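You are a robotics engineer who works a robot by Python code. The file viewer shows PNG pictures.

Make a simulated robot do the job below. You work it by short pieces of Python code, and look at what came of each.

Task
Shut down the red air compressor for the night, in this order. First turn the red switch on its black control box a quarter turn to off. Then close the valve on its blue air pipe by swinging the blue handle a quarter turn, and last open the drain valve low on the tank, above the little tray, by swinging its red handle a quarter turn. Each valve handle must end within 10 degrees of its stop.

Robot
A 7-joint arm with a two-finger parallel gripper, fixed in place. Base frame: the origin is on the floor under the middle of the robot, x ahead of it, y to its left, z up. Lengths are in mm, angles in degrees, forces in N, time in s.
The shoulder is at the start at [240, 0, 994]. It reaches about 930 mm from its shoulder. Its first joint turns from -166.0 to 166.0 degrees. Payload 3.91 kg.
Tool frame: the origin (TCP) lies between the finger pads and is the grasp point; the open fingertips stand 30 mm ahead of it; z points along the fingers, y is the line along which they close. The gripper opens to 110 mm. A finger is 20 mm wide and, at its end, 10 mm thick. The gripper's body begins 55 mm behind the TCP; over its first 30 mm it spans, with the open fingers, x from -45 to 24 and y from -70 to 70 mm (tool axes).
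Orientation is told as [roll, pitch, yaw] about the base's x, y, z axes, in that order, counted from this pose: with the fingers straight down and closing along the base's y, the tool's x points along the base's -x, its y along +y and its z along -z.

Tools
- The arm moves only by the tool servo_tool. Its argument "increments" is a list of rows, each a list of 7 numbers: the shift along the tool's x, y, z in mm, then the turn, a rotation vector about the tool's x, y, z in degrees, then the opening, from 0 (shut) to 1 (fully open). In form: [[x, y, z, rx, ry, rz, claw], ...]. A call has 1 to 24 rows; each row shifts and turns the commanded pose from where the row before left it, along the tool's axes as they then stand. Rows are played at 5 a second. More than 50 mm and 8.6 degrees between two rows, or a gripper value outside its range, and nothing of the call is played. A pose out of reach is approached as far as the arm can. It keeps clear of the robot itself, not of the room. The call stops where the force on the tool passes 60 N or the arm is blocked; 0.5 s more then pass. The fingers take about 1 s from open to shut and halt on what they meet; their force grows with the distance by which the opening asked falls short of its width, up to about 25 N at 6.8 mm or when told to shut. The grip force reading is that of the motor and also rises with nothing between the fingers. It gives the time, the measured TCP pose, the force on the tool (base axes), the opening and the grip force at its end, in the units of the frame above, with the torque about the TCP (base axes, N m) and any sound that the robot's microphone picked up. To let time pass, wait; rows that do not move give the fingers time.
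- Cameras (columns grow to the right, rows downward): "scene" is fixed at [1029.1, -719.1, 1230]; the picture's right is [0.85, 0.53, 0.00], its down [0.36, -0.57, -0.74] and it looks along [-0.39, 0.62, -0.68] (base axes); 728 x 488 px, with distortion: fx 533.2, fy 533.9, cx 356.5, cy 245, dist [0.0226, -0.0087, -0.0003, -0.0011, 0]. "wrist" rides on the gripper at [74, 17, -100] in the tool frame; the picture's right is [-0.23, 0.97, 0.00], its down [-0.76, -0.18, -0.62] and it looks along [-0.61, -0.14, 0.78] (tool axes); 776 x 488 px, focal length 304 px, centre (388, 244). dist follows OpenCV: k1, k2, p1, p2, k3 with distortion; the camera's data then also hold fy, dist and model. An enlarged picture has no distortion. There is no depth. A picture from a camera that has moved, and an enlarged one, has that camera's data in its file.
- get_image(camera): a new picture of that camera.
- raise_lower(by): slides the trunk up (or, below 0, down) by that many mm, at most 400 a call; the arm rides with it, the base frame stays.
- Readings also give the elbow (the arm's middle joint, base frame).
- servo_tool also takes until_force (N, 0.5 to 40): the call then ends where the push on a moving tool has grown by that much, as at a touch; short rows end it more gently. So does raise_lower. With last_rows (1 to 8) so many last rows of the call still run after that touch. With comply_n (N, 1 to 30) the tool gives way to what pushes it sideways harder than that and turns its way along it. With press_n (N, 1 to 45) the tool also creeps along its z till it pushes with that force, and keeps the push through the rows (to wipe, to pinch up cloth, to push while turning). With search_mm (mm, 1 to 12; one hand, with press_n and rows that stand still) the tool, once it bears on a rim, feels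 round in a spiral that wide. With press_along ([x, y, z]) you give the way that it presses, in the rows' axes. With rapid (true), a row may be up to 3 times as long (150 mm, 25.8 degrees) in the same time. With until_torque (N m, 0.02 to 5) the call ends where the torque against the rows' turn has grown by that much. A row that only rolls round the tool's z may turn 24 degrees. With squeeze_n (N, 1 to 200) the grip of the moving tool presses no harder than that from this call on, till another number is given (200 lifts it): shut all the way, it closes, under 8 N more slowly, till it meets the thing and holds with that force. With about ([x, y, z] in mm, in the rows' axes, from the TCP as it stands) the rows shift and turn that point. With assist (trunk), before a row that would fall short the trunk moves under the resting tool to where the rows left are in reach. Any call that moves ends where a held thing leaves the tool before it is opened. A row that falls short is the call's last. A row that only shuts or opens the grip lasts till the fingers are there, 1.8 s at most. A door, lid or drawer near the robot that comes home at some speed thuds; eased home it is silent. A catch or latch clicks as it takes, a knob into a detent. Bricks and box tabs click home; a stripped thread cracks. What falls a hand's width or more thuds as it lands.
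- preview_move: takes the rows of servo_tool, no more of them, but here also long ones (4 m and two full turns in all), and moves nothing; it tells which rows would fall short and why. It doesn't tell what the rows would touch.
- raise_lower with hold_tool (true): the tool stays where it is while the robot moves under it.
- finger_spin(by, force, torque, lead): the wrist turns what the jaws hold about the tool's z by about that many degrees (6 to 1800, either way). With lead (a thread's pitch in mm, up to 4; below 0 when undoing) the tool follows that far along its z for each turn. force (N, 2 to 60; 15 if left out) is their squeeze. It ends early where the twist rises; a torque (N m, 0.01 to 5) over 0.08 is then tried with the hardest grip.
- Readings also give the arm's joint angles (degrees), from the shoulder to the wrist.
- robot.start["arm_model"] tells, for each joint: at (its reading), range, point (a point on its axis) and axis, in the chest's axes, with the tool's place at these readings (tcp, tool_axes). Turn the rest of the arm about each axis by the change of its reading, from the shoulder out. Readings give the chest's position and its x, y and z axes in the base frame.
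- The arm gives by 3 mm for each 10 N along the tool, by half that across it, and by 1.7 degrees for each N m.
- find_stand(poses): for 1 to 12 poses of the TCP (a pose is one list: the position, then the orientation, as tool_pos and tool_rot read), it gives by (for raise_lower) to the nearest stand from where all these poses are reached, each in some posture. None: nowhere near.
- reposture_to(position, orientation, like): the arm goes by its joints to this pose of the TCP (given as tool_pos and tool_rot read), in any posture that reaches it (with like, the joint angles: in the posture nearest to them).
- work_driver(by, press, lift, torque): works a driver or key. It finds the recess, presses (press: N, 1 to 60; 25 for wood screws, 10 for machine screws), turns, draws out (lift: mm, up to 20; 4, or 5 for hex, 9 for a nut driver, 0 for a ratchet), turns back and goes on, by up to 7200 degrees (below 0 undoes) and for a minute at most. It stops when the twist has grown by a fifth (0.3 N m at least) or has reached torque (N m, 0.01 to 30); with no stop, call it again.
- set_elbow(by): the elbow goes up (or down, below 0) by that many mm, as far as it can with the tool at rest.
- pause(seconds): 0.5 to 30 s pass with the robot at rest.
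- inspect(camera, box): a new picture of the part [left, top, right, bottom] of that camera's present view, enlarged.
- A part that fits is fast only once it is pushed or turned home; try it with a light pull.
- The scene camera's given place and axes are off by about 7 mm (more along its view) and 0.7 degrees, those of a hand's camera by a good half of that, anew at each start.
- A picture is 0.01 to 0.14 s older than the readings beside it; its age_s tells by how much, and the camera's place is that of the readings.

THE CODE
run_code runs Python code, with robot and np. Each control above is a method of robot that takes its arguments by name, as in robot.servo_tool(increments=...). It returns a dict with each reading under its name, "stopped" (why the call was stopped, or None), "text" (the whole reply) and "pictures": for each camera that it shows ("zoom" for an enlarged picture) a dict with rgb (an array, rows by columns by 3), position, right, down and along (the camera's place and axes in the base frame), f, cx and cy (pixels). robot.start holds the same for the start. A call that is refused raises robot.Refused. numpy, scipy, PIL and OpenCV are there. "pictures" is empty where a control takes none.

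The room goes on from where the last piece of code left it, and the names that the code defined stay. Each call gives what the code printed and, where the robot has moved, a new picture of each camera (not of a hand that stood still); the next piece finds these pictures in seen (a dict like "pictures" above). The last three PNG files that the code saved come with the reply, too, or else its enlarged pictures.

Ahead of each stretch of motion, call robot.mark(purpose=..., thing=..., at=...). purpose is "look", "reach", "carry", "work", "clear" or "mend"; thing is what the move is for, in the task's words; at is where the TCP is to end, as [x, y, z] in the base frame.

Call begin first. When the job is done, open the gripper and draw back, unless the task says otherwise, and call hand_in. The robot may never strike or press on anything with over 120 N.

Request:
begin()

```text
The code runs in /workdir/runs/start0.
time: 0.0
tool_pos: [583.9, -322.6, 950.0]
tool_rot: [0.0, -0.1, 0.0]
force: [0.0, -0.9, 0.1]
moment: [0.0, -0.01, -0.01]
opening: 110.0
grip_force: 0.1
joint angles: [-9.9, 98.7, 72.8, 104.4, 76.9, 104.2, 82.6]
elbow: [594.2, 27.6, 1059.1]
trunk travel left (down, up): [-509.0, 173.0]
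chest position: [139.1, -0.2, 993.8]
chest axes: [[1.0, 0.0, 0.0], [0.0, 1.0, 0.0], [0.0, 0.0, 1.0]]
at 0 s; pictures: scene, wrist
```

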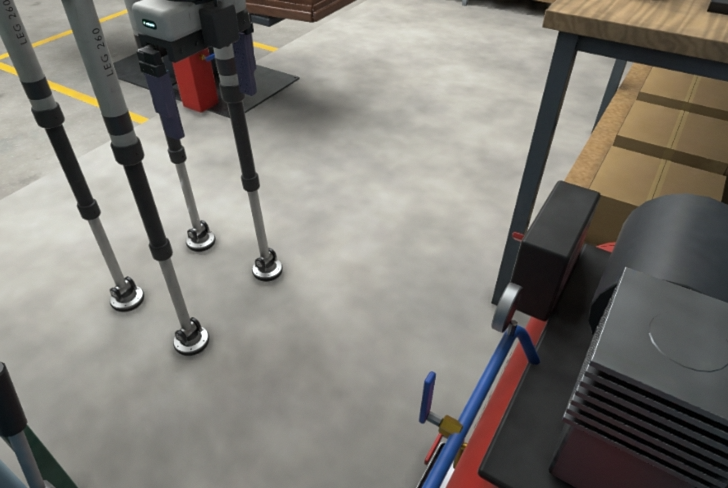

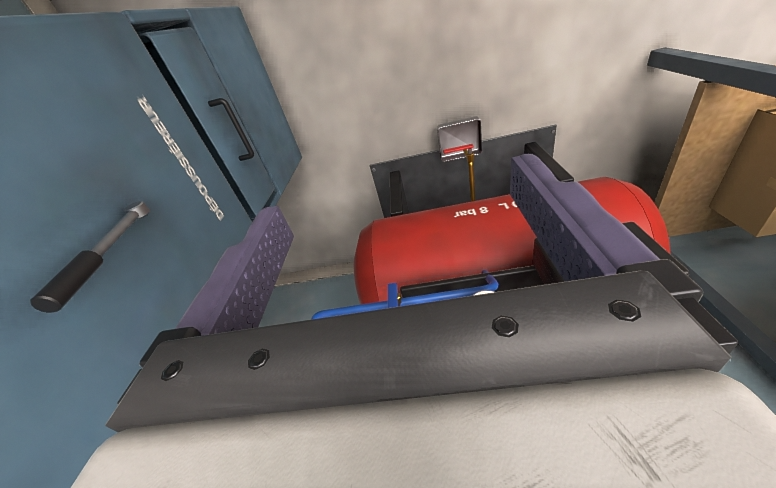

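```python
import json
from PIL import Image
s=robot.start
for k,v in s.items():
    if k!='pictures': print(k, v)
for c,p in s['pictures'].items():
    print(c,{k:v for k,v in p.items() if k!='rgb'})
z1=robot.inspect(camera='scene',box=[470,170,620,350])
z2=robot.inspect(camera='scene',box=[390,350,520,488])
z3=robot.inspect(camera='wrist',box=[400,100,520,210])
for z in (z1,z2,z3):
    print({k:(v if k!='rgb' else v.shape) for k,v in z['pictures']['zoom'].items()})
```

```text
stopped None
text time: 0.0
tool_pos: [583.9, -322.6, 950.0]
tool_rot: [0.0, -0.1, 0.0]
force: [0.0, -0.9, 0.1]
moment: [0.0, -0.01, -0.01]
opening: 110.0
grip_force: 0.1
joint angles: [-9.9, 98.7, 72.8, 104.4, 76.9, 104.2, 82.6]
elbow: [594.2, 27.6, 1059.1]
trunk travel left (down, up): [-509.0, 173.0]
chest position: [139.1, -0.2, 993.8]
chest axes: [[1.0, 0.0, 0.0], [0.0, 1.0, 0.0], [0.0, 0.0, 1.0]]
time 0.0
tool_pos [583.9, -322.6, 950.0]
tool_rot [0.0, -0.1, 0.0]
force [0.0, -0.9, 0.1]
moment [0.0, -0.01, -0.01]
opening 110.0
grip_force 0.1
joint angles [-9.9, 98.7, 72.8, 104.4, 76.9, 104.2, 82.6]
elbow [594.2, 27.6, 1059.1]
trunk travel left (down, up) [-509.0, 173.0]
chest position [139.1, -0.2, 993.8]
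chest axes [[1.0, 0.0, 0.0], [0.0, 1.0, 0.0], [0.0, 0.0, 1.0]]
arm_model {'at': [-9.89, 98.74, 72.79, 104.35, 76.9, 104.18, 82.61], 'range': [[-164.0, 164.0], [-66.0, 124.0], [-147.0, 147.0], [2.0, 147.0], [-164.0, 164.0], [-115.0, 115.0], [-172.0, 172.0]], 'point': [[100.0, 0.0, 100.0], [100.0, 0.0, 0.0], [205.2, 18.3, 16.4], [454.8, 27.7, 65.0], [474.7, -85.6, 101.0], [444.0, -320.9, 161.2], [444.0, -320.9, 91.2]], 'axis': [[0.0, 0.0, -1.0], [0.1718, -0.9851, 0.0], [0.9737, 0.1698, 0.1519], [0.1938, -0.2665, -0.9442], [-0.1252, -0.9612, 0.2456], [0.9916, -0.1292, -0.0001], [-0.0002, -0.0006, -1.0]], 'slides': [False, False, False, False, False, False, False], 'tcp': [444.0, -321.0, -43.8], 'tool_axes': [[-1.0, 0.0005, 0.0002], [0.0005, 1.0, -0.0006], [-0.0002, -0.0006, -1.0]]}
scene {'position': array([1029.1, -719.1, 1230. ]), 'right': array([0.8458, 0.5335, 0.    ]), 'down': array([ 0.3611, -0.5724, -0.7362]), 'along': array([-0.3927,  0.6227, -0.6768]), 'f': 533.2, 'cx': 356.5, 'cy': 245.0, 'fy': 533.9, 'dist': array([ 0.0226, -0.0087, -0.0003, -0.0011,  0.    ]), 'model': 'radial', 'age_s': 0.088}
wrist {'position': array([ 511.2, -304.3, 1050.4]), 'right': array([ 0.2277,  0.9737, -0.0028]), 'down': array([ 0.7622, -0.1765,  0.6229]), 'along': array([ 0.606 , -0.144 , -0.7824]), 'f': 304.0, 'cx': 388.0, 'cy': 244.0, 'age_s': 0.02}
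{'position': array([1029.1, -719.1, 1230. ]), 'right': array([0.8458, 0.5335, 0.    ]), 'down': array([ 0.3611, -0.5724, -0.7362]), 'along': array([-0.3927,  0.6227, -0.6768]), 'f': 1441.7, 'cx': -144.5, 'cy': 202.1, 'age_s': 0.081, 'rgb': (485, 728, 3)}
{'position': array([1029.1, -719.1, 1230. ]), 'right': array([0.8458, 0.5335, 0.    ]), 'down': array([ 0.3611, -0.5724, -0.7362]), 'along': array([-0.3927,  0.6227, -0.6768]), 'f': 1887.7, 'cx': 15.5, 'cy': -370.5, 'age_s': 0.111, 'rgb': (485, 728, 3)}
{'position': array([ 511.2, -304.3, 1050.4]), 'right': array([ 0.2277,  0.9737, -0.0029]), 'down': array([ 0.7622, -0.1764,  0.6229]), 'along': array([ 0.606 , -0.144 , -0.7824]), 'f': 1348.7, 'cx': 68.6, 'cy': 638.8, 'age_s': 0.04, 'rgb': (488, 776, 3)}
at 2 s; pictures: 002_zoom.png, 003_zoom.png, 004_zoom.png
```

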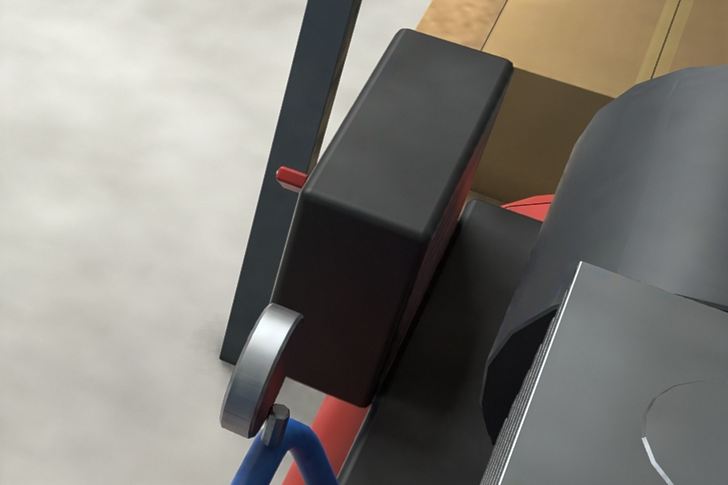

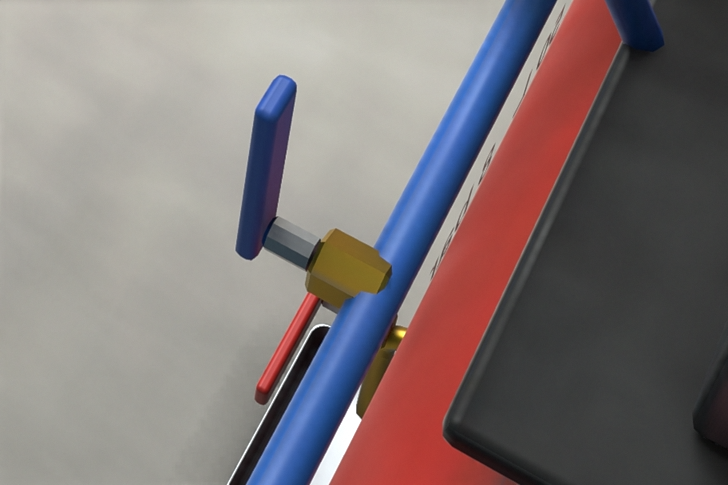

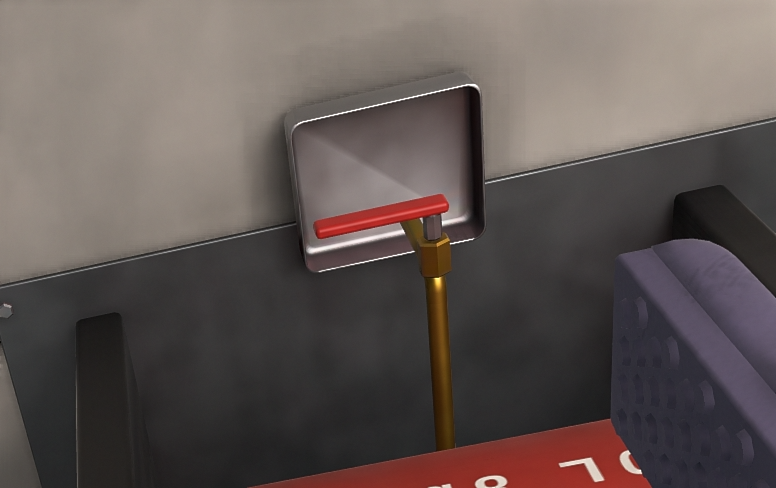

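```python
import cv2
from scipy.spatial.transform import Rotation as Rot
np.set_printoptions(precision=2,suppress=True)
def ray(p,u,v):
    if 'dist' in p:
        K=np.array([[p['f'],0,p['cx']],[0,p['fy'],p['cy']],[0,0,1]])
        x,y=cv2.undistortPoints(np.array([[[u,v]]],float),K,np.array(p['dist']))[0,0]
    else:
        x=(u-p['cx'])/p['f']; y=(v-p['cy'])/p['f']
    d=np.array(p['along'])+x*np.array(p['right'])+y*np.array(p['down'])
    return np.array(p['position'],float), d/np.linalg.norm(d)
def tri(*rays):
    A=np.zeros((3,3));b=np.zeros(3)
    for o,d in rays:
        M=np.eye(3)-np.outer(d,d);A+=M;b+=M@o
    X=np.linalg.solve(A,b)
    return X,[round(float(np.linalg.norm(np.cross(X-o,d))),1) for o,d in rays]
def proj(p,X):
    d=np.array(X,float)-p['position']
    z=d@p['along']
    return np.array([p['cx']+p['f']*(d@p['right'])/z,p['cy']+p['f']*(d@p['down'])/z])
def hit(r,n,c):
    o,d=r;n=np.array(n,float);return o+d*(c-n@o)/(n@d)
def zoom(cam,box):
    return robot.inspect(camera=cam,box=box)['pictures']['zoom']
Z1,Z2,Z3=[z['pictures']['zoom'] for z in (z1,z2,z3)]
Z4=zoom('wrist',[350,255,470,330])
Z5=zoom('wrist',[440,235,580,320])
print('drain tip',tri(ray(Z2,262,398),ray(Z3,317,229)))
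W0=s['pictures']['wrist'];S0=s['pictures']['scene']
for uv in [(370,165),(556,125),(301,157),(651,68)]:
    print(uv,hit(ray(W0,*uv),[0,0,1],0))
```

```text
drain tip (array([ 883.8 , -224.9 ,  179.92]), [0.3, 0.3])
(370, 165) [ 950.06 -477.63    0.  ]
(556, 125) [954.21 169.08   0.  ]
(301, 157) [ 864.34 -711.55    0.  ]
(651, 68) [842.9  429.83   0.  ]
at 4 s; pictures: 005_zoom.png, 006_zoom.png
```

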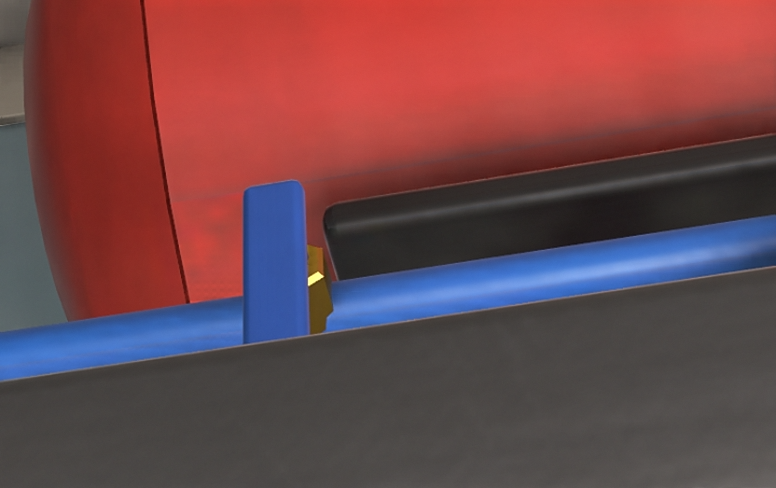

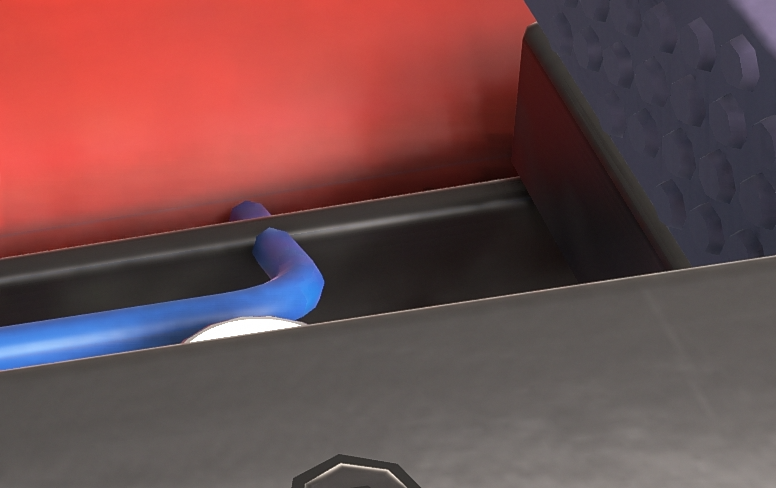

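```python
print('blue bottom',tri(ray(Z2,246,257),ray(Z4,274,184)))
print('pipe bend',tri(ray(Z1,292,432),ray(Z5,300,292)))
print('plate corner',tri(ray(Z2,447,435),ray(Z4,330,215)))
print('pipe foot',tri(ray(Z2,643,42),ray(Z5,272,242)))
X,_=tri(ray(Z2,246,257),ray(Z4,274,184))
print('blue top',hit(ray(Z2,276,93),[1,0,0],X[0]),hit(ray(Z2,276,93),[0,1,0],X[1]))
for x in (940,960,980,1000,1020):
    print(x,'box bottom corner',hit(ray(Z5,526,28),[1,0,0],x),'top',hit(ray(Z1,303,193),[1,0,0],x),hit(ray(Z1,402,30),[1,0,0],x),'sw',hit(ray(Z1,279,174),[1,0,0],x-25))
```

```text
blue bottom (array([ 922.23, -396.48,  639.38]), [3.8, 3.8])
pipe bend (array([ 971.23, -205.63,  643.71]), [1.6, 1.6])
plate corner (array([1000.11, -391.37,  583.24]), [1.2, 1.2])
pipe foot (array([1004.36, -201.29,  588.4 ]), [0.7, 0.7])
blue top [ 922.23 -402.01  740.73] [ 920.36 -396.48  732.19]
940 box bottom corner [ 940.   -103.04  565.01] top [ 940.   -186.36  777.82] [940.   -28.17 774.47] sw [ 915.   -122.84  730.37]
960 box bottom corner [960.   -93.65 542.37] top [ 960.   -305.94  879.32] [ 960.   -183.26  876.72] sw [ 935.   -227.36  817.95]
980 box bottom corner [980.   -84.26 519.73] top [ 980.   -425.52  980.82] [ 980.   -338.35  978.98] sw [ 955.   -331.87  905.53]
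1000 box bottom corner [1000.    -74.87  497.09] top [1000.   -545.11 1082.32] [1000.   -493.44 1081.23] sw [ 975.   -436.39  993.1 ]
1020 box bottom corner [1020.    -65.49  474.45] top [1020.   -664.69 1183.82] [1020.   -648.53 1183.48] sw [ 995.   -540.9  1080.68]
at 4 s; pictures: none, as the robot has not moved
```

```python
from scipy.spatial.transform import Slerp
R0=np.diag([-1.,1,-1])
def R_of(rpy): return Rot.from_euler('xyz',rpy,degrees=True).as_matrix()@R0
def rpy_of(R):
    import warnings
    with warnings.catch_warnings():
        warnings.simplefilter('ignore')
        return Rot.from_matrix(R@R0.T).as_euler('xyz',degrees=True)
def rot(ax,deg):
    ax=np.array(ax,float);return Rot.from_rotvec(ax/np.linalg.norm(ax)*np.radians(deg)).as_matrix()
last=s
def cur(): return np.array(last['tool_pos'],float),R_of(last['tool_rot'])
def rows_of(poses,claws,start=None):
    p,R=start or cur();rows=[]
    if np.isscalar(claws): claws=[claws]*len(poses)
    for (q,Q),c in zip(poses,claws):
        rows.append([float(x) for x in [*(R.T@(q-p)),*np.degrees(Rot.from_matrix(R.T@Q).as_rotvec()),c]]);p,R=q,Q
    return rows
def line(q,Q,n,start=None,ease=True):
    p,R=start or cur();q=np.array(q,float)
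    sl=Slerp([0,1],Rot.from_matrix([R,Q]))
    w=np.ones(n)
    if ease and n>=5: w[0]=w[-1]=0.4;w[1]=w[-2]=0.8
    t=np.clip(np.cumsum(w)/w.sum(),0,1)
    return [(p+(q-p)*a,sl(a).as_matrix()) for a in t]
def go(rows,**k):
    global last
    last=robot.servo_tool(increments=rows,**k);print(last['text']);return last
RH=R_of([0,-90,0])
print(RH)
def P(p,R): return [float(x) for x in [*p,*rpy_of(R)]]
sw=[P([905,-45,655],rot([1,0,0],a)@RH) for a in (0,90,-90)]
bl=[P([912,-396,715],RH),P([912,-466,645],rot([1,0,0],90)@RH),P([912,-326,645],rot([1,0,0],-90)@RH)]
dr=[P([876,-205,180],rot([1,0,0],90)@RH),P([876,-205,180],rot([1,0,0],-90)@RH),P([876,-135,250],RH),P([876,-135,110],RH)]
for n,ps in (('sw',sw),('bl',bl),('dr',dr),('all',sw+bl+dr)):
    print(n,robot.find_stand(poses=ps)['text'])
print(robot.preview_move(increments=rows_of(line([810,-45,655],RH,16),0.5))['text'])
print('lever',tri(ray(W0,90,262),ray(S0,14,430)))
```

```text
[[-0.  0.  1.]
 [ 0.  1.  0.]
 [-1.  0. -0.]]
sw by: 0.0
bl by: -300.0
dr by: None
all by: None
would fall short: row 12, 13, 14, 15, 16 (row 12: joint 3, 5 at its end (1 is at the shoulder); short by 23.0 mm and 4.0 degrees; another posture of the arm reaches the last pose; with assist the robot looks for a place from which the rows are in reach)
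lever (array([ 655.73, -678.6 ,  799.6 ]), [0.1, 0.1])
at 6 s; pictures: scene, wrist
```

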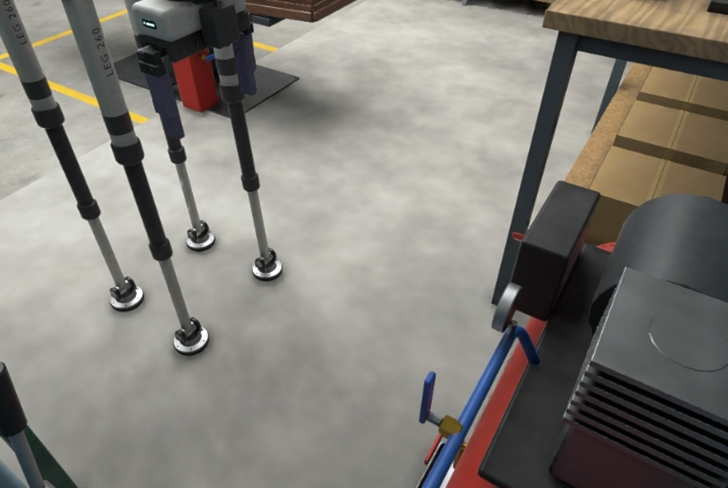

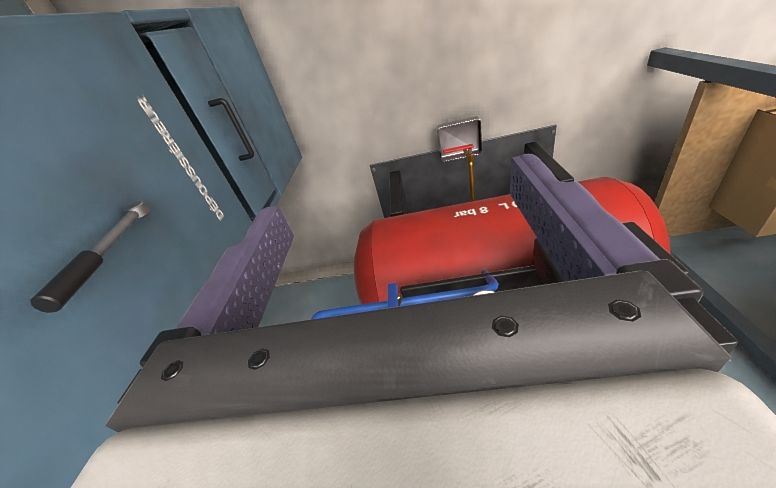

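```python
AM=s['arm_model']
q0=np.array(AM['at']);RNG=np.array(AM['range']);PT=np.array(AM['point']);AX=np.array(AM['axis']);AX/=np.linalg.norm(AX,axis=1)[:,None]
def rod(a,t):
    K=np.array([[0,-a[2],a[1]],[a[2],0,-a[0]],[-a[1],a[0],0]]);return np.eye(3)+np.sin(t)*K+(1-np.cos(t))*K@K
def fk(q,cz=993.8,full=False):
    R=np.eye(3);t=np.array([139.1,-0.2,cz]);pts=[];axs=[]
    for i in range(7):
        pts.append(R@PT[i]+t);axs.append(R@AX[i])
        Ri=rod(AX[i],np.radians(q[i]-q0[i]))
        t=t+R@(PT[i]-Ri@PT[i]);R=R@Ri
    p=R@np.array(AM['tcp'])+t;Q=R@np.array(AM['tool_axes']).T
    return (p,Q,np.array(pts),np.array(axs)) if full else (p,Q)
def ik(p,Q,q,cz=993.8,it=60):
    q=np.array(q,float)
    for _ in range(it):
        a,A,pts,axs=fk(q,cz,True)
        e=np.r_[(p-a)/300,Rot.from_matrix(Q@A.T).as_rotvec()]
        if np.linalg.norm(e)<1e-3: return q,True
        J=np.r_[np.cross(axs,a-pts).T/300,axs.T]
        dq=np.degrees(J.T@np.linalg.solve(J@J.T+1e-3*np.eye(6),e))
        dq*=min(1,25/np.abs(dq).max())
        q=np.clip(q+dq,RNG[:,0],RNG[:,1])
    return q,False
rs=np.random.RandomState(0)
def sols(p,Q,cz,n=60):
    out=[]
    for i in range(n):
        q,ok=ik(np.array(p,float),Q,rs.uniform(RNG[:,0],RNG[:,1])*[.4,1,1,1,1,1,1],cz,40)
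        if ok: out.append(q)
    return out
for cz in (994,700):
  for a in (0,180):
    print('cz',cz,'roll',a)
    o=sols([905,-45,655],rot([1,0,0],a)@RH,cz,40)
    o.sort(key=lambda q:q[2])
    for q in o[::2]: print(q.round(0),fk(q,cz,True)[2][3].round(0))
for d in dr: print(d,robot.find_stand(poses=[d])['text'])
```

```text
cz 994 roll 0
[  33.   89. -147.   86.  -30.  -70.  153.] [ 551. -180.  956.]
[  37.   86. -143.   86.  147.   68.  -31.] [ 539. -196.  942.]
[  62.   47. -101.   86.  -59.  -34.  109.] [ 392. -212.  744.]
[  55.   19.  -64.   86.  134.   10. -117.] [341. -92. 659.]
[  43.   14.  -45.   86.  164.    7. -154.] [338. -58. 651.]
[ 34.  12. -34.  86.   4.  -7.   3.] [338. -43. 649.]
[ 20.  11. -17.  86.  26.  -7. -22.] [339. -25. 647.]
[ -2.  11.   8.  86.  43. -10. -45.] [341.  -3. 647.]
[-14.  12.  24.  86.  50. -12. -54.] [343.  12. 648.]
[-48.  23.  73.  86.  61. -24. -82.] [365.  90. 667.]
[ -37.   75.  127.   86.   35.  -66. -131.] [530. 182. 880.]
cz 994 roll 180
[  33.   89. -147.   86.  -30.  -70.  -27.] [ 551. -180.  956.]
[  42.   81. -135.   86.  -38.  -64.  -38.] [ 517. -218.  915.]
[  46.   77. -130.   86.  138.   60.  138.] [ 500. -230.  893.]
[ 132.  -23. -109.   86. -119.   24.  -81.] [364.  88. 666.]
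[  41.   14.  -44.   86.  -13.   -7. -157.] [338. -55. 651.]
[  36.   13.  -37.   86.   -0.   -7. -172.] [338. -46. 649.]
[ 29.  12. -27.  86.  13.  -7. 172.] [338. -36. 648.]
[ 10.  11.  -6.  86.  35.  -8. 146.] [340. -15. 647.]
[-13.  11.  21.  86.  49. -11. 127.] [342.   9. 647.]
[ -21.   12.   32.   86. -127.   13.  -59.] [344.  21. 649.]
[ -36.   16.   52.   86. -122.   17.  -70.] [350.  47. 653.]
[-51.  28.  80.  86.  60. -28.  93.] [375. 112. 678.]
[-137.  -14.  134.   86.  164.    7.   26.] [338. -58. 651.]
[ -22.   89.  147.   86. -160.   76. -150.] [580. 116. 956.]
cz 700 roll 0
[  49.  122. -124.  111.   -9.  -56.  140.] [ 470. -219.  873.]
[  60.   96. -101.  111.   -8.  -52.  106.] [ 449. -293.  733.]
[ 58.  58. -73. 111.  -2. -48.  56.] [ 432. -247.  519.]
[ 33.  33. -34. 111.   5. -49.  15.] [ 436. -105.  415.]
[ 25.  31. -24. 111.   6. -49.   9.] [438. -79. 408.]
[ 20.  30. -17. 111.   6. -49.   4.] [439. -61. 405.]
[ 14.  29. -11. 111.   7. -50.   1.] [440. -45. 403.]
[  7.  29.  -2. 111.   7. -50.  -3.] [442. -25. 402.]
[-39.  44.  57. 111.   9. -55. -42.] [464. 142. 455.]
[-50.  79.  90. 111.   7. -60. -85.] [492. 250. 635.]
[ -42.  116.  118.  111.    1.  -63. -128.] [507. 197. 843.]
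cz 700 roll 180
[ 145.  -41. -128.  111.    9.  -54.  143.] [461. 123. 442.]
[ 131.  -66. -100.  111.    9.  -59.  110.] [482. 228. 559.]
[  25.   31.  -23.  111.    6.  -49. -172.] [438. -76. 407.]
[ -1.  29.   8. 111.   8. -51. 171.] [445.  -2. 402.]
[-50.  71.  84. 111.   8. -59. 104.] [486. 240. 589.]
[876.0, -205.0, 180.0, 90.0, 0.0, -90.0] by: None
[876.0, -205.0, 180.0, -90.0, 0.0, 90.0] by: None
[876.0, -135.0, 250.0, 0.0, -89.99999999999999, 0.0] by: None
[876.0, -135.0, 110.0, 0.0, -89.99999999999999, 0.0] by: None
at 8 s; pictures: scene, wrist
```

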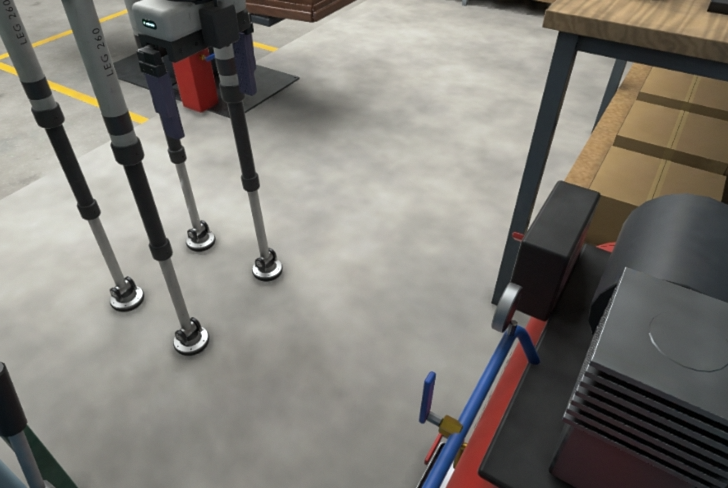

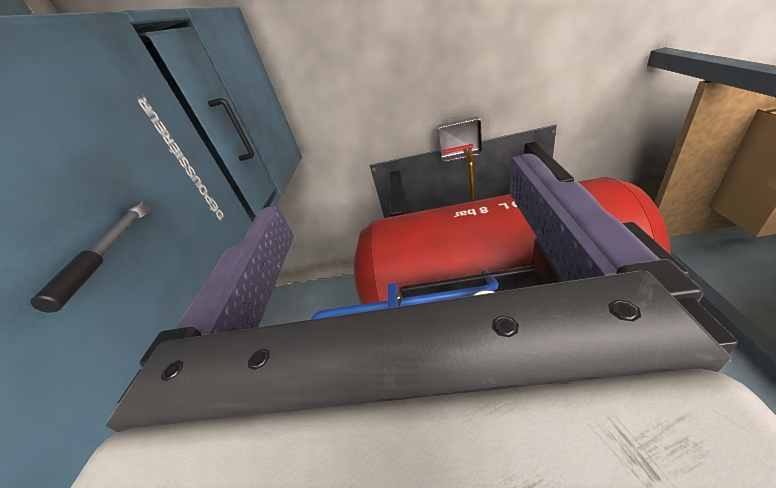

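```python
for z in (500,400,300,250,180):
    print(z,[robot.find_stand(poses=[[876,-170,z,0,pt,0]])['text'] for pt in (-90,-75,-60,-45,-20)])
for cz in (600,490):
    print('cz',cz)
    o=sols([876,-135,250],RH,cz,30)
    o.sort(key=lambda q:q[2])
    for q in o[::2]: print(q.round(0),fk(q,cz,True)[2][3].round(0))
```

```text
500 ['by: -400.0', 'by: -100.0', 'by: -100.0', 'by: -100.0', 'by: -300.0']
400 ['by: -100.0', 'by: -400.0', 'by: -200.0', 'by: -200.0', 'by: -400.0']
300 ['by: -200.0', 'by: None', 'by: -300.0', 'by: -300.0', 'by: -400.0']
250 ['by: None', 'by: -200.0', 'by: -400.0', 'by: -400.0', 'by: -400.0']
180 ['by: None', 'by: None', 'by: -400.0', 'by: -400.0', 'by: -400.0']
cz 600
[  50.   84. -142.   87.  -46.  -63.  152.] [ 484. -258.  534.]
[ 77.  38. -95.  87. -73. -16. 111.] [ 322. -206.  314.]
[  66.   15.  -60.   87. -112.    7.  126.] [312. -90. 257.]
[-114.  -66.   60.   87.  119.   44.  -45.] [ 398. -281.  437.]
[-41.  24.  79.  87.  65. -37. -88.] [376.  73. 273.]
[-105.  -23.  103.   87.  158.    3. -135.] [ 310. -133.  271.]
[ -34.   61.  115.   87. -139.   68.   64.] [510. 147. 411.]
cz 490
[  58.   94. -132.  101.  140.   57.  -37.] [ 453. -292.  492.]
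[  78.   37.  -86.  101.  164.   19. -127.] [ 320. -209.  206.]
[ 67.  20. -60. 101.  22. -20.  -4.] [ 322. -115.  157.]
[ 37.  12. -22. 101.  36. -26. -29.] [334. -54. 145.]
[   6.   12.   13.  101. -140.   30.  141.] [345. -19. 145.]
[-14.  14.  36. 101.  42. -33. -46.] [354.   6. 147.]
[-106.  -66.   73.  101.  137.   35.  -71.] [ 362. -303.  334.]
[-102.  -35.   96.  101.  -12.  -19.   46.] [ 319. -199.  198.]
[ -34.   78.  117.  101.   25.  -75. -114.] [546. 169. 401.]
at 11 s; pictures: scene, wrist
```

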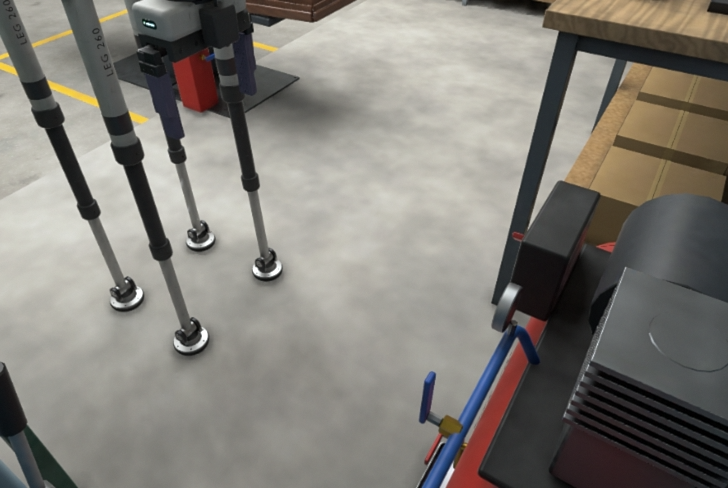

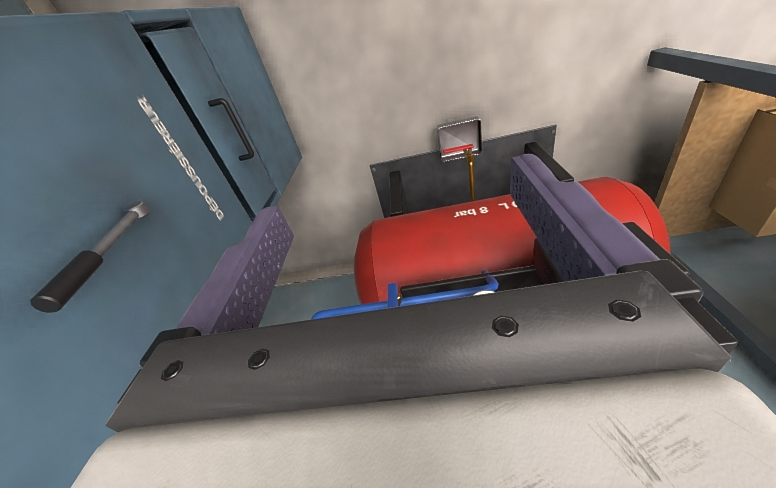

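```python
for uv in [(127,298),(191,340),(200,238),(267,268)]: print(hit(ray(S0,*uv),[0,0,1],10))
cz=794
tgt=np.array([780,-50,650.])
o=[q for q in sols(tgt,RH,cz,120) if q[5]<0 and q[2]>-30]
o.sort(key=lambda q:q[2])
for q in o[::2]:
    path=np.array([fk(q0+(q-q0)*t,cz)[0] for t in np.linspace(0,1,21)])
    d=path[-1]-path[0];d/=np.linalg.norm(d)
    dev=np.linalg.norm(np.cross(path-path[0],d),axis=1).max()
    print(q.round(0),fk(q,cz,True)[2][3].round(0),'dev',round(dev),'max',path.max(0).round(0),'min',path.min(0).round(0))
```

```text
[-141.31 -169.41   10.  ]
[ 137.3  -180.88   10.  ]
[-150.25  147.69   10.  ]
[135.47 156.73  10.  ]
[ 17.   2.  -9. 130.  12. -43.  -9.] [286.  -9. 435.] dev 285 max [ 789.  -50. 1041.] min [ 438. -427.  650.]
[ 15.   2.  -6. 130.  12. -43.  -9.] [287.  -9. 435.] dev 281 max [ 789.  -50. 1036.] min [ 442. -426.  650.]
[-15.   2.  24. 130.  13. -43. -10.] [287.  -2. 435.] dev 227 max [789. -50. 966.] min [ 485. -414.  650.]
[-26.   3.  35. 130.  13. -43. -11.] [288.   1. 436.] dev 203 max [789. -50. 935.] min [ 502. -407.  650.]
[-30.   3.  39. 130.  13. -43. -12.] [288.   2. 436.] dev 195 max [788. -50. 924.] min [ 506. -404.  650.]
[-40.   3.  49. 130.  14. -43. -13.] [289.   7. 436.] dev 173 max [788. -50. 893.] min [ 519. -395.  650.]
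[-60.   6.  71. 130.  16. -44. -17.] [292.  25. 437.] dev 124 max [786. -50. 825.] min [ 544. -373.  650.]
[-64.   8.  76. 130.  17. -44. -20.] [294.  36. 438.] dev 113 max [785. -50. 808.] min [ 550. -367.  650.]
[-94. -41.  83. 130. -14. -43.  52.] [ 290. -231.  520.] dev 71 max [780. -47. 758.] min [ 550. -329.  640.]
[-94. -13.  96. 130.   4. -41.   9.] [279. -81. 444.] dev 79 max [780. -50. 750.] min [ 563. -325.  650.]
[-64.  63. 104. 130.  27. -67. -82.] [408. 270. 622.] dev 98 max [786. -50. 753.] min [ 569. -377.  650.]
[ -54.   91.  116.  130.   20.  -80. -111.] [478. 271. 786.] dev 105 max [786. -50. 750.] min [ 560. -399.  650.]
[ -48.  101.  122.  130.   17.  -83. -122.] [500. 246. 844.] dev 109 max [786. -50. 750.] min [ 553. -408.  650.]
at 11 s; pictures: none, as the robot has not moved
```

```python
tgt=np.array([780,-45,650.])
ql,ok=ik(tgt,RH,[-66,22,82,130,22,-48,-35],794);print(ql,ok,fk(ql,794,True)[2][3])
robot.mark(purpose='reach',thing='red switch on the black control box',at=[780,-45,650])
last=robot.raise_lower(by=-200);print(last['text'])
try:
    last=robot.reposture_to(position=tgt.tolist(),orientation=[0,-90,0],like=ql.tolist());print(last['text'])
except robot.Refused as e: print('refused',e)
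```

```text
[-72.22  18.34  88.02 130.02  20.36 -47.57 -33.04] True [307.6   98.05 452.63]
time: 14.0
tool_pos: [583.3, -321.6, 750.4]
tool_rot: [-0.1, -0.1, 0.0]
force: [0.3, -0.2, -0.4]
moment: [0.03, -0.01, -0.02]
opening: 110.0
grip_force: 0.1
joint angles: [-9.9, 98.9, 72.6, 104.3, 76.8, 104.3, 82.6]
elbow: [591.6, 29.0, 861.2]
trunk travel left (down, up): [-309.0, 373.0]
chest position: [140.6, 0.8, 792.4]
chest axes: [[1.0, 0.0, 0.0], [0.0, 1.0, 0.0], [0.0, 0.0, 1.0]]
time: 18.6
tool_pos: [779.9, -45.5, 650.0]
tool_rot: [54.6, -89.8, -54.7]
force: [-0.5, -0.7, -0.4]
moment: [0.02, -0.05, 0.03]
opening: 110.0
grip_force: 0.1
joint angles: [-60.4, 77.7, 109.8, 130.2, 24.2, -73.2, -96.8]
elbow: [441.2, 289.0, 705.8]
trunk travel left (down, up): [-309.0, 373.0]
chest position: [140.6, -1.0, 792.9]
chest axes: [[1.0, 0.0, 0.0], [0.0, 1.0, 0.0], [0.0, 0.0, 1.0]]
at 19 s; pictures: scene, wrist
```

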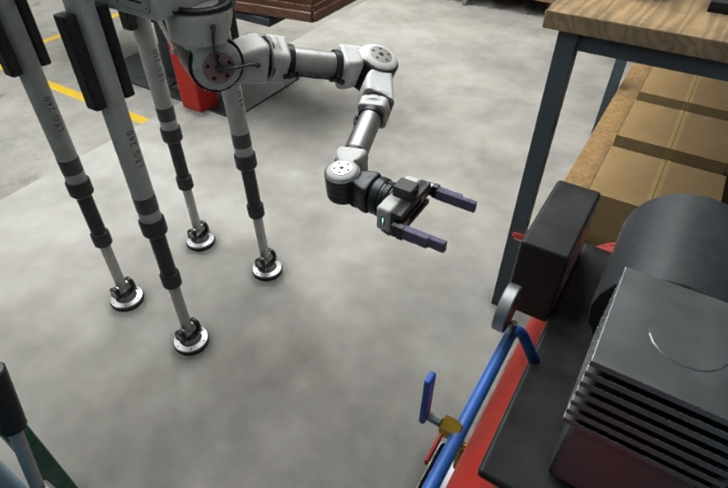

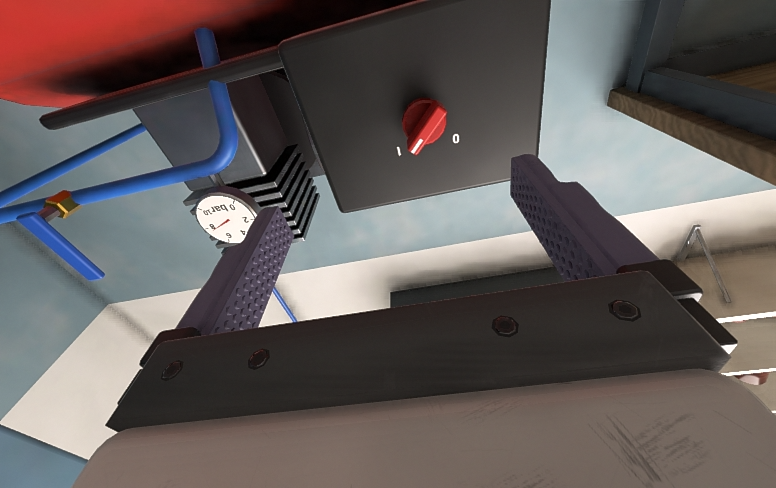

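```python
W1=seen['wrist'];S1=seen['scene']
print({k:v for k,v in W1.items() if k!='rgb'})
A1=zoom('wrist',[370,85,490,170])
A2=zoom('wrist',[0,170,150,295])
A3=zoom('scene',[490,210,560,262])
for a in (A1,A2,A3): print(a['f'],a['cx'],a['cy'])
```

```text
{'position': array([680.4, -27. , 577.9]), 'right': array([0.  , 0.97, 0.23]), 'down': array([-0.62, -0.18,  0.76]), 'along': array([ 0.78, -0.14,  0.61]), 'f': 304.0, 'cx': 388.0, 'cy': 244.0, 'age_s': 0.019}
1745.4 146.9 912.8
1186.8 1514.8 288.9
4989.4 -1210.8 326.5
at 21 s; pictures: 047_zoom.png, 048_zoom.png, 049_zoom.png
```

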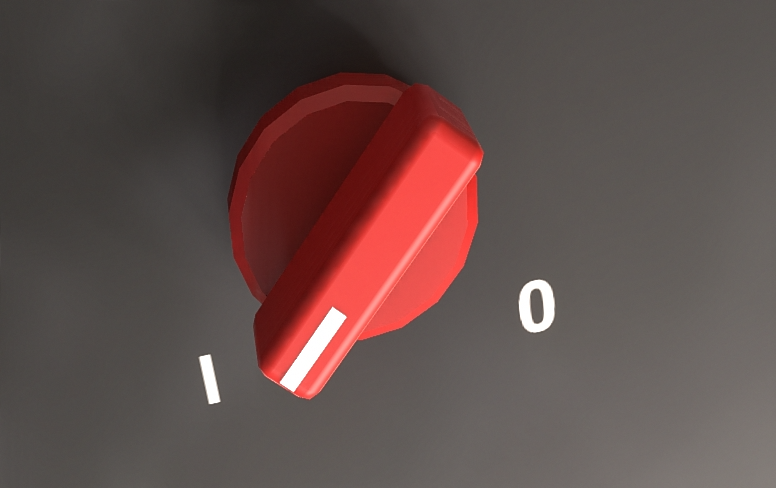

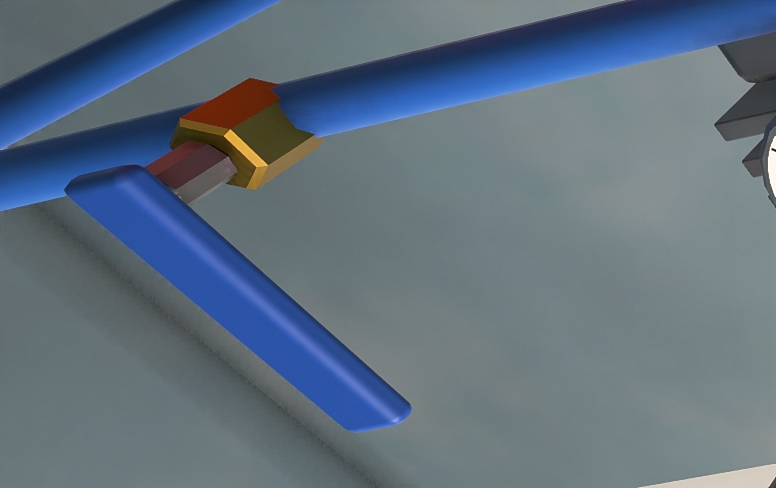

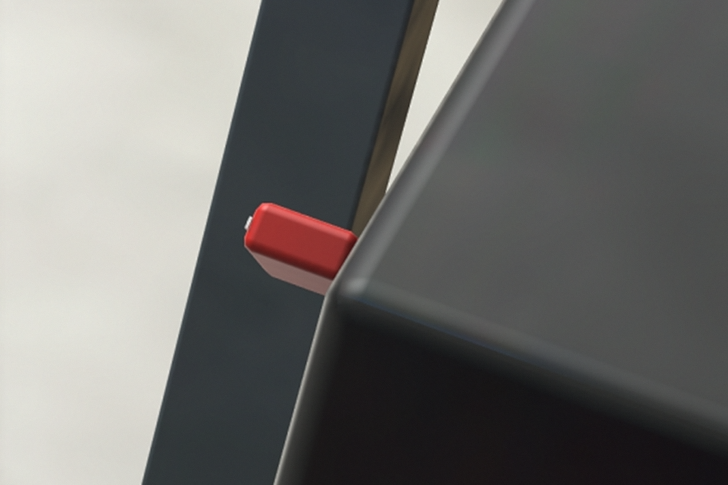

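```python
print('pointer tip',tri(ray(A1,287,387),ray(A3,248,223)))
print('box top corner -y',tri(ray(W1,342,211),ray(A3,340,285)))
print('box top corner +y',tri(ray(W1,538,178),ray(Z1,402,32)))
print('box bottom corner',tri(ray(W1,279,43),ray(Z5,526,28)))
print('plate corner',tri(ray(W1,42,121),ray(Z4,330,215)),tri(ray(W1,42,121),ray(Z2,447,435)))
print('pipe bend',tri(ray(W1,222,163),ray(Z5,300,292)),tri(ray(W1,222,163),ray(Z1,292,432)))
print('blue bottom',tri(ray(A2,100,177),ray(Z4,274,184)),tri(ray(A2,100,177),ray(Z2,250,245)))
print('blue top',tri(ray(A2,382,422),ray(Z2,276,95)))
B1=zoom('scene',[400,180,490,260])
p,R=cur()
for sy in (-1,1):
    for yy in (55,65):
        for xx in (-10,10):
            X=p+R@np.array([xx,sy*yy,30]);print(X,proj(B1,X),proj(W1,X))
def rect(pic,x,yc,zc,half,scale=8):
    n=int(2*half*scale)
    ys=yc+half-np.arange(n)/scale;zs=zc+half-np.arange(n)/scale
    Y,Zz=np.meshgrid(ys,zs);D=np.stack([np.full_like(Y,x),Y,Zz],-1)-pic['position']
    w=D@pic['along'];u=pic['cx']+pic['f']*(D@pic['right'])/w;v=pic['cy']+pic['f']*(D@pic['down'])/w
    return cv2.remap(pic['rgb'],u.astype('f4'),v.astype('f4'),cv2.INTER_CUBIC)
Image.fromarray(rect(W1,928,-130,650,330,1.3)).save('r1.png')
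Image.fromarray(B1['rgb']).save('b1.png')
```

```text
pointer tip (array([895.4 , -32.47, 661.34]), [4.8, 4.8])
box top corner -y (array([ 926.27, -107.35,  716.44]), [2.9, 2.9])
box top corner +y (array([924.04,  67.63, 717.09]), [7.4, 7.4])
box bottom corner (array([ 928.09, -106.93,  580.52]), [2.5, 2.5])
plate corner (array([ 996.94, -389.32,  588.05]), [0.7, 0.7]) (array([1000.55, -394.17,  588.25]), [1.1, 1.1])
pipe bend (array([ 955.4 , -208.57,  658.44]), [0.7, 0.7]) (array([ 972.96, -222.22,  662.51]), [1.4, 1.4])
blue bottom (array([ 916.39, -390.93,  649.84]), [1.2, 1.2]) (array([ 923.13, -401.8 ,  652.45]), [1.3, 1.3])
blue top (array([ 922.38, -400.35,  737.89]), [0.6, 0.6])
[ 809.82 -100.58  659.78] [372.71 343.38] [289.19 234.67]
[ 809.78 -100.52  639.78] [364.18 398.75] [271.86 202.94]
[ 809.81 -110.58  659.75] [356.33 364.84] [271.88 238.08]
[ 809.77 -110.52  639.75] [347.99 420.27] [253.32 206.93]
[810.02   9.42 660.1 ] [538.38 126.24] [501.74 192.67]
[809.98   9.48 640.1 ] [528.07 180.73] [501.69 153.43]
[810.03  19.42 660.12] [552.24 108.08] [523.34 188.4 ]
[809.99  19.48 640.12] [541.8  162.47] [525.27 148.35]
at 23 s; pictures: r1.png, b1.png
```

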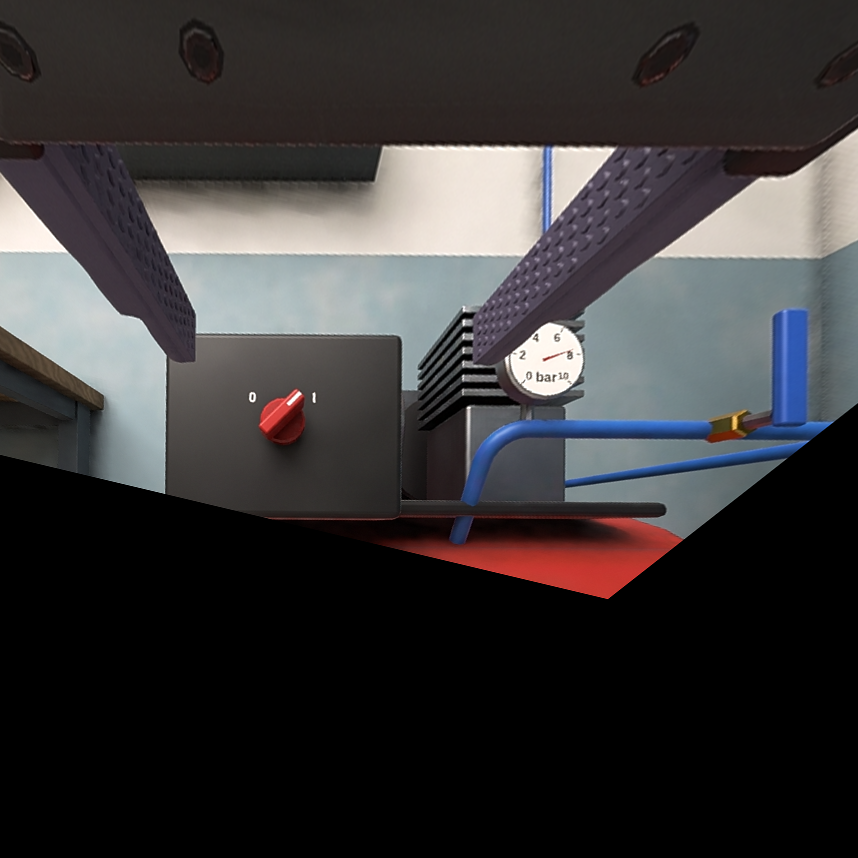

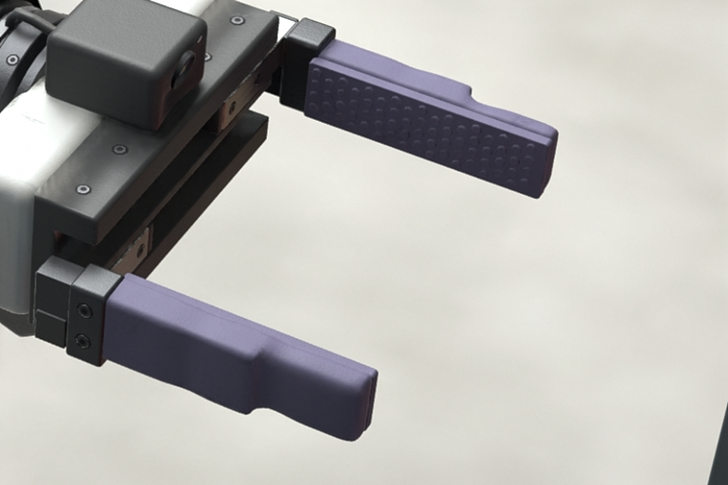

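```python
F1=zoom('wrist',[240,185,330,255]);F2=zoom('wrist',[480,140,570,215])
F3=zoom('wrist',[260,0,570,225])
```

```text
at 25 s; pictures: 051_zoom.png, 052_zoom.png, 053_zoom.png
```

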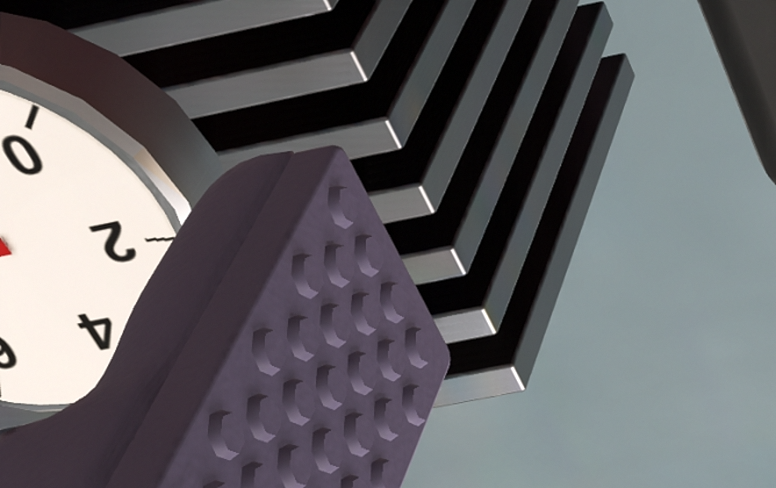

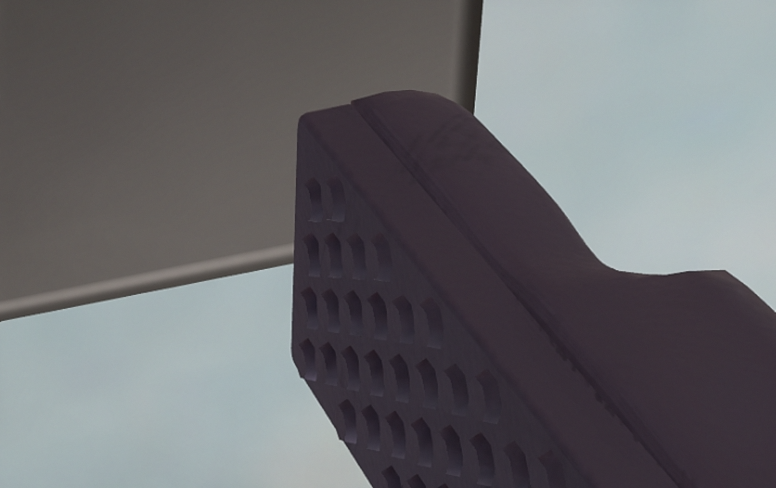

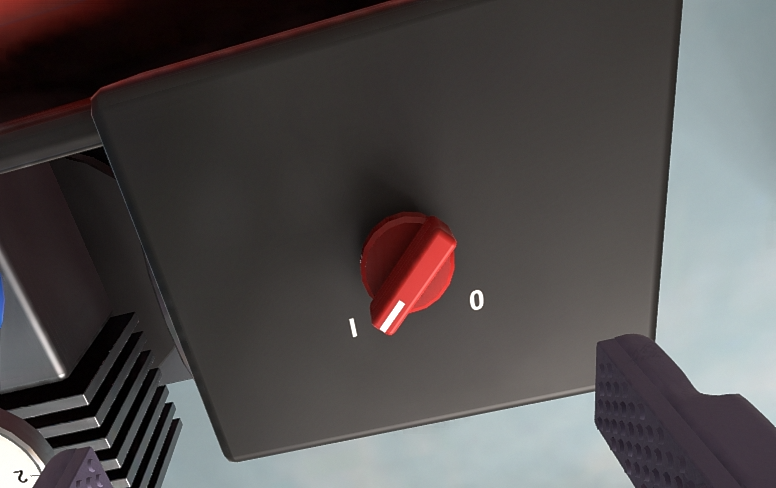

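```python
from scipy.optimize import least_squares
def is_scene(p): return np.linalg.norm(np.array(p['position'])-[1029.1,-719.1,1230])<1
def corr(p,th):
    t=th[:6] if is_scene(p) else th[6:12]
    C=np.array([p['right'],p['down'],p['along']]).T
    C2=C@Rot.from_rotvec(np.radians(t[3:])).as_matrix()
    q=dict(p);q['position']=np.array(p['position'])+C@t[:3];q['right'],q['down'],q['along']=C2.T
    return q
def ang(pic,uv,X):
    o,d=ray(pic,*uv);e=X-o;e/=np.linalg.norm(e);return np.cross(d,e)
p1,R1=cur()
T=lambda v:p1+R1@np.array(v,float)
known=[(F1,(339,143),T([10,-55,30]),.004),(F1,(453,364),T([-10,-55,30]),.004),
       (F2,(298,112),T([10,55,30]),.004),(F2,(291,360),T([-10,55,30]),.004),
       (B1,(380,369),T([-10,-55,30]),.0015),(B1,(552,143),T([-10,55,30]),.0015),(B1,(541,200),T([10,55,30]),.0015)]
pts={'ptr':[(A1,(287,387)),(A3,(248,223))],
 'boxTm':[(F3,(232,459)),(A3,(340,287))],
 'boxTp':[(F3,(650,381)),(Z1,(402,30))],
 'boxBm':[(F3,(95,100)),(Z5,(526,28))],
 'plate':[(W1,(42,121)),(Z4,(330,215)),(Z2,(447,435))],
 'bluB':[(A2,(100,177)),(Z4,(274,184)),(Z2,(243,243))],
 'bluT':[(A2,(378,426)),(Z2,(269,92))],
 'drT':[(Z2,(262,398)),(Z3,(317,229))]}
sig={'ptr':.001,'plate':.004,'boxBm':.003}
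def solve():
    names=list(pts)
    X0=np.concatenate([tri(*[ray(a,*b) for a,b in pts[n]])[0] for n in names])
    def res(v):
        th=v[:12];X=v[12:].reshape(-1,3);r=[th/np.array([5,5,8,.5,.5,.5,3,3,4,.3,.3,.3])]
        for a,b,K,sg in known: r.append(ang(corr(a,th),b,K)/sg)
        for n,x in zip(names,X):
            for a,b in pts[n]: r.append(ang(corr(a,th),b,x)/sig.get(n,.002))
        D=dict(zip(names,X))
        r.append([(D['boxTm'][2]-D['boxTp'][2])/1,(D['boxTm'][1]-D['boxBm'][1])/1,(D['boxTm'][0]-D['boxBm'][0])/1.5,(D['bluB'][0]-D['bluT'][0])/1])
        return np.concatenate(r)
    o=least_squares(res,np.r_[np.zeros(12),X0],loss='soft_l1')
    print(o.x[:12],o.cost)
    D=dict(zip(names,o.x[12:].reshape(-1,3)))
    for n in names: print(n,D[n])
    return o.x[:12],D
TH,D=solve()
xf=D['ptr'][0]+0.7
c=corr(A1,TH)
a=hit(ray(c,287,388),[1,0,0],xf);b=hit(ray(c,459,138),[1,0,0],xf)
print(a,b,(a+b)/2,np.degrees(np.arctan2(-(a-b)[1],(a-b)[2])),np.linalg.norm(a-b))
print('disc centre',hit(ray(c,354,212),[1,0,0],D['boxTm'][0]-4))
print('labels',hit(ray(c,209,379),[1,0,0],D['boxTm'][0]),hit(ray(c,537,306),[1,0,0],D['boxTm'][0]))
m=(a+b)/2
Image.fromarray(rect(c,xf,m[1],m[2],35,10)).save('r1.png')
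```

```text
[ 3.94 -3.54  4.04  0.12 -0.36 -0.24 -4.39 -2.48  0.25 -0.39  0.31 -0.25] 9.768503835144665
ptr [891.73 -32.97 662.27]
boxTm [ 924.11 -107.17  718.06]
boxTp [921.19  65.86 718.36]
boxBm [ 924.58 -107.3   583.  ]
plate [ 996.37 -389.63  590.39]
bluB [ 916.35 -392.68  650.99]
bluT [ 916.08 -393.27  735.56]
drT [ 880.05 -227.04  196.98]
[892.43 -33.   662.7 ] [892.43  -8.7  638.08] [892.43 -20.85 650.39] 44.61859847946279 34.597448478867165
disc centre [920.11 -20.42 652.47]
labels [924.11 -43.97 672.05] [924.11   2.62 672.09]
at 25 s; pictures: r1.png
```

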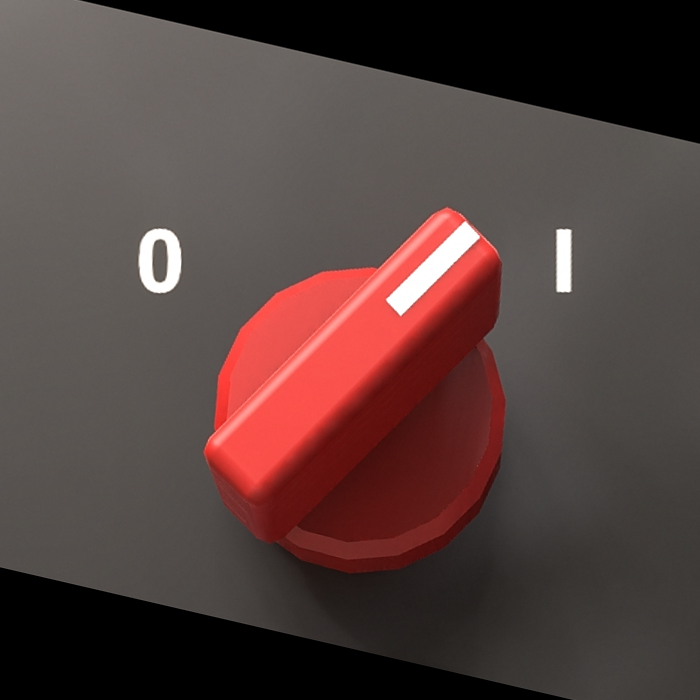

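```python
RX=lambda a:rot([1,0,0],a)@RH
robot.mark(purpose='reach',thing='red switch on the black control box',at=[852,-20.8,650.4])
ps=line([852,-20.8,650.4],RX(45),8)
rows=rows_of(ps,np.linspace(0.9,0.3,8))
print(robot.preview_move(increments=rows)['text'])
go(rows)
C1=zoom('wrist',[320,120,480,240])
```

```text
every row is in reach
time: 26.9
tool_pos: [853.0, -19.2, 650.7]
tool_rot: [89.8, -45.1, -89.8]
force: [-1.3, -0.5, -0.1]
moment: [0.02, 0.0, -0.01]
opening: 33.2
grip_force: 0.0
joint angles: [-51.5, 96.4, 116.1, 118.3, 17.3, -69.4, -73.0]
elbow: [489.1, 262.1, 814.6]
joints allow a turn about the tool's z of: [280.0, -150.0]
trunk travel left (down, up): [-309.0, 373.0]
chest position: [140.5, -0.6, 787.5]
chest axes: [[1.0, 0.0, -0.0003], [0.0, 1.0, 0.0], [0.0003, 0.0, 1.0]]
at 27 s; pictures: scene, wrist, 056_zoom.png
```

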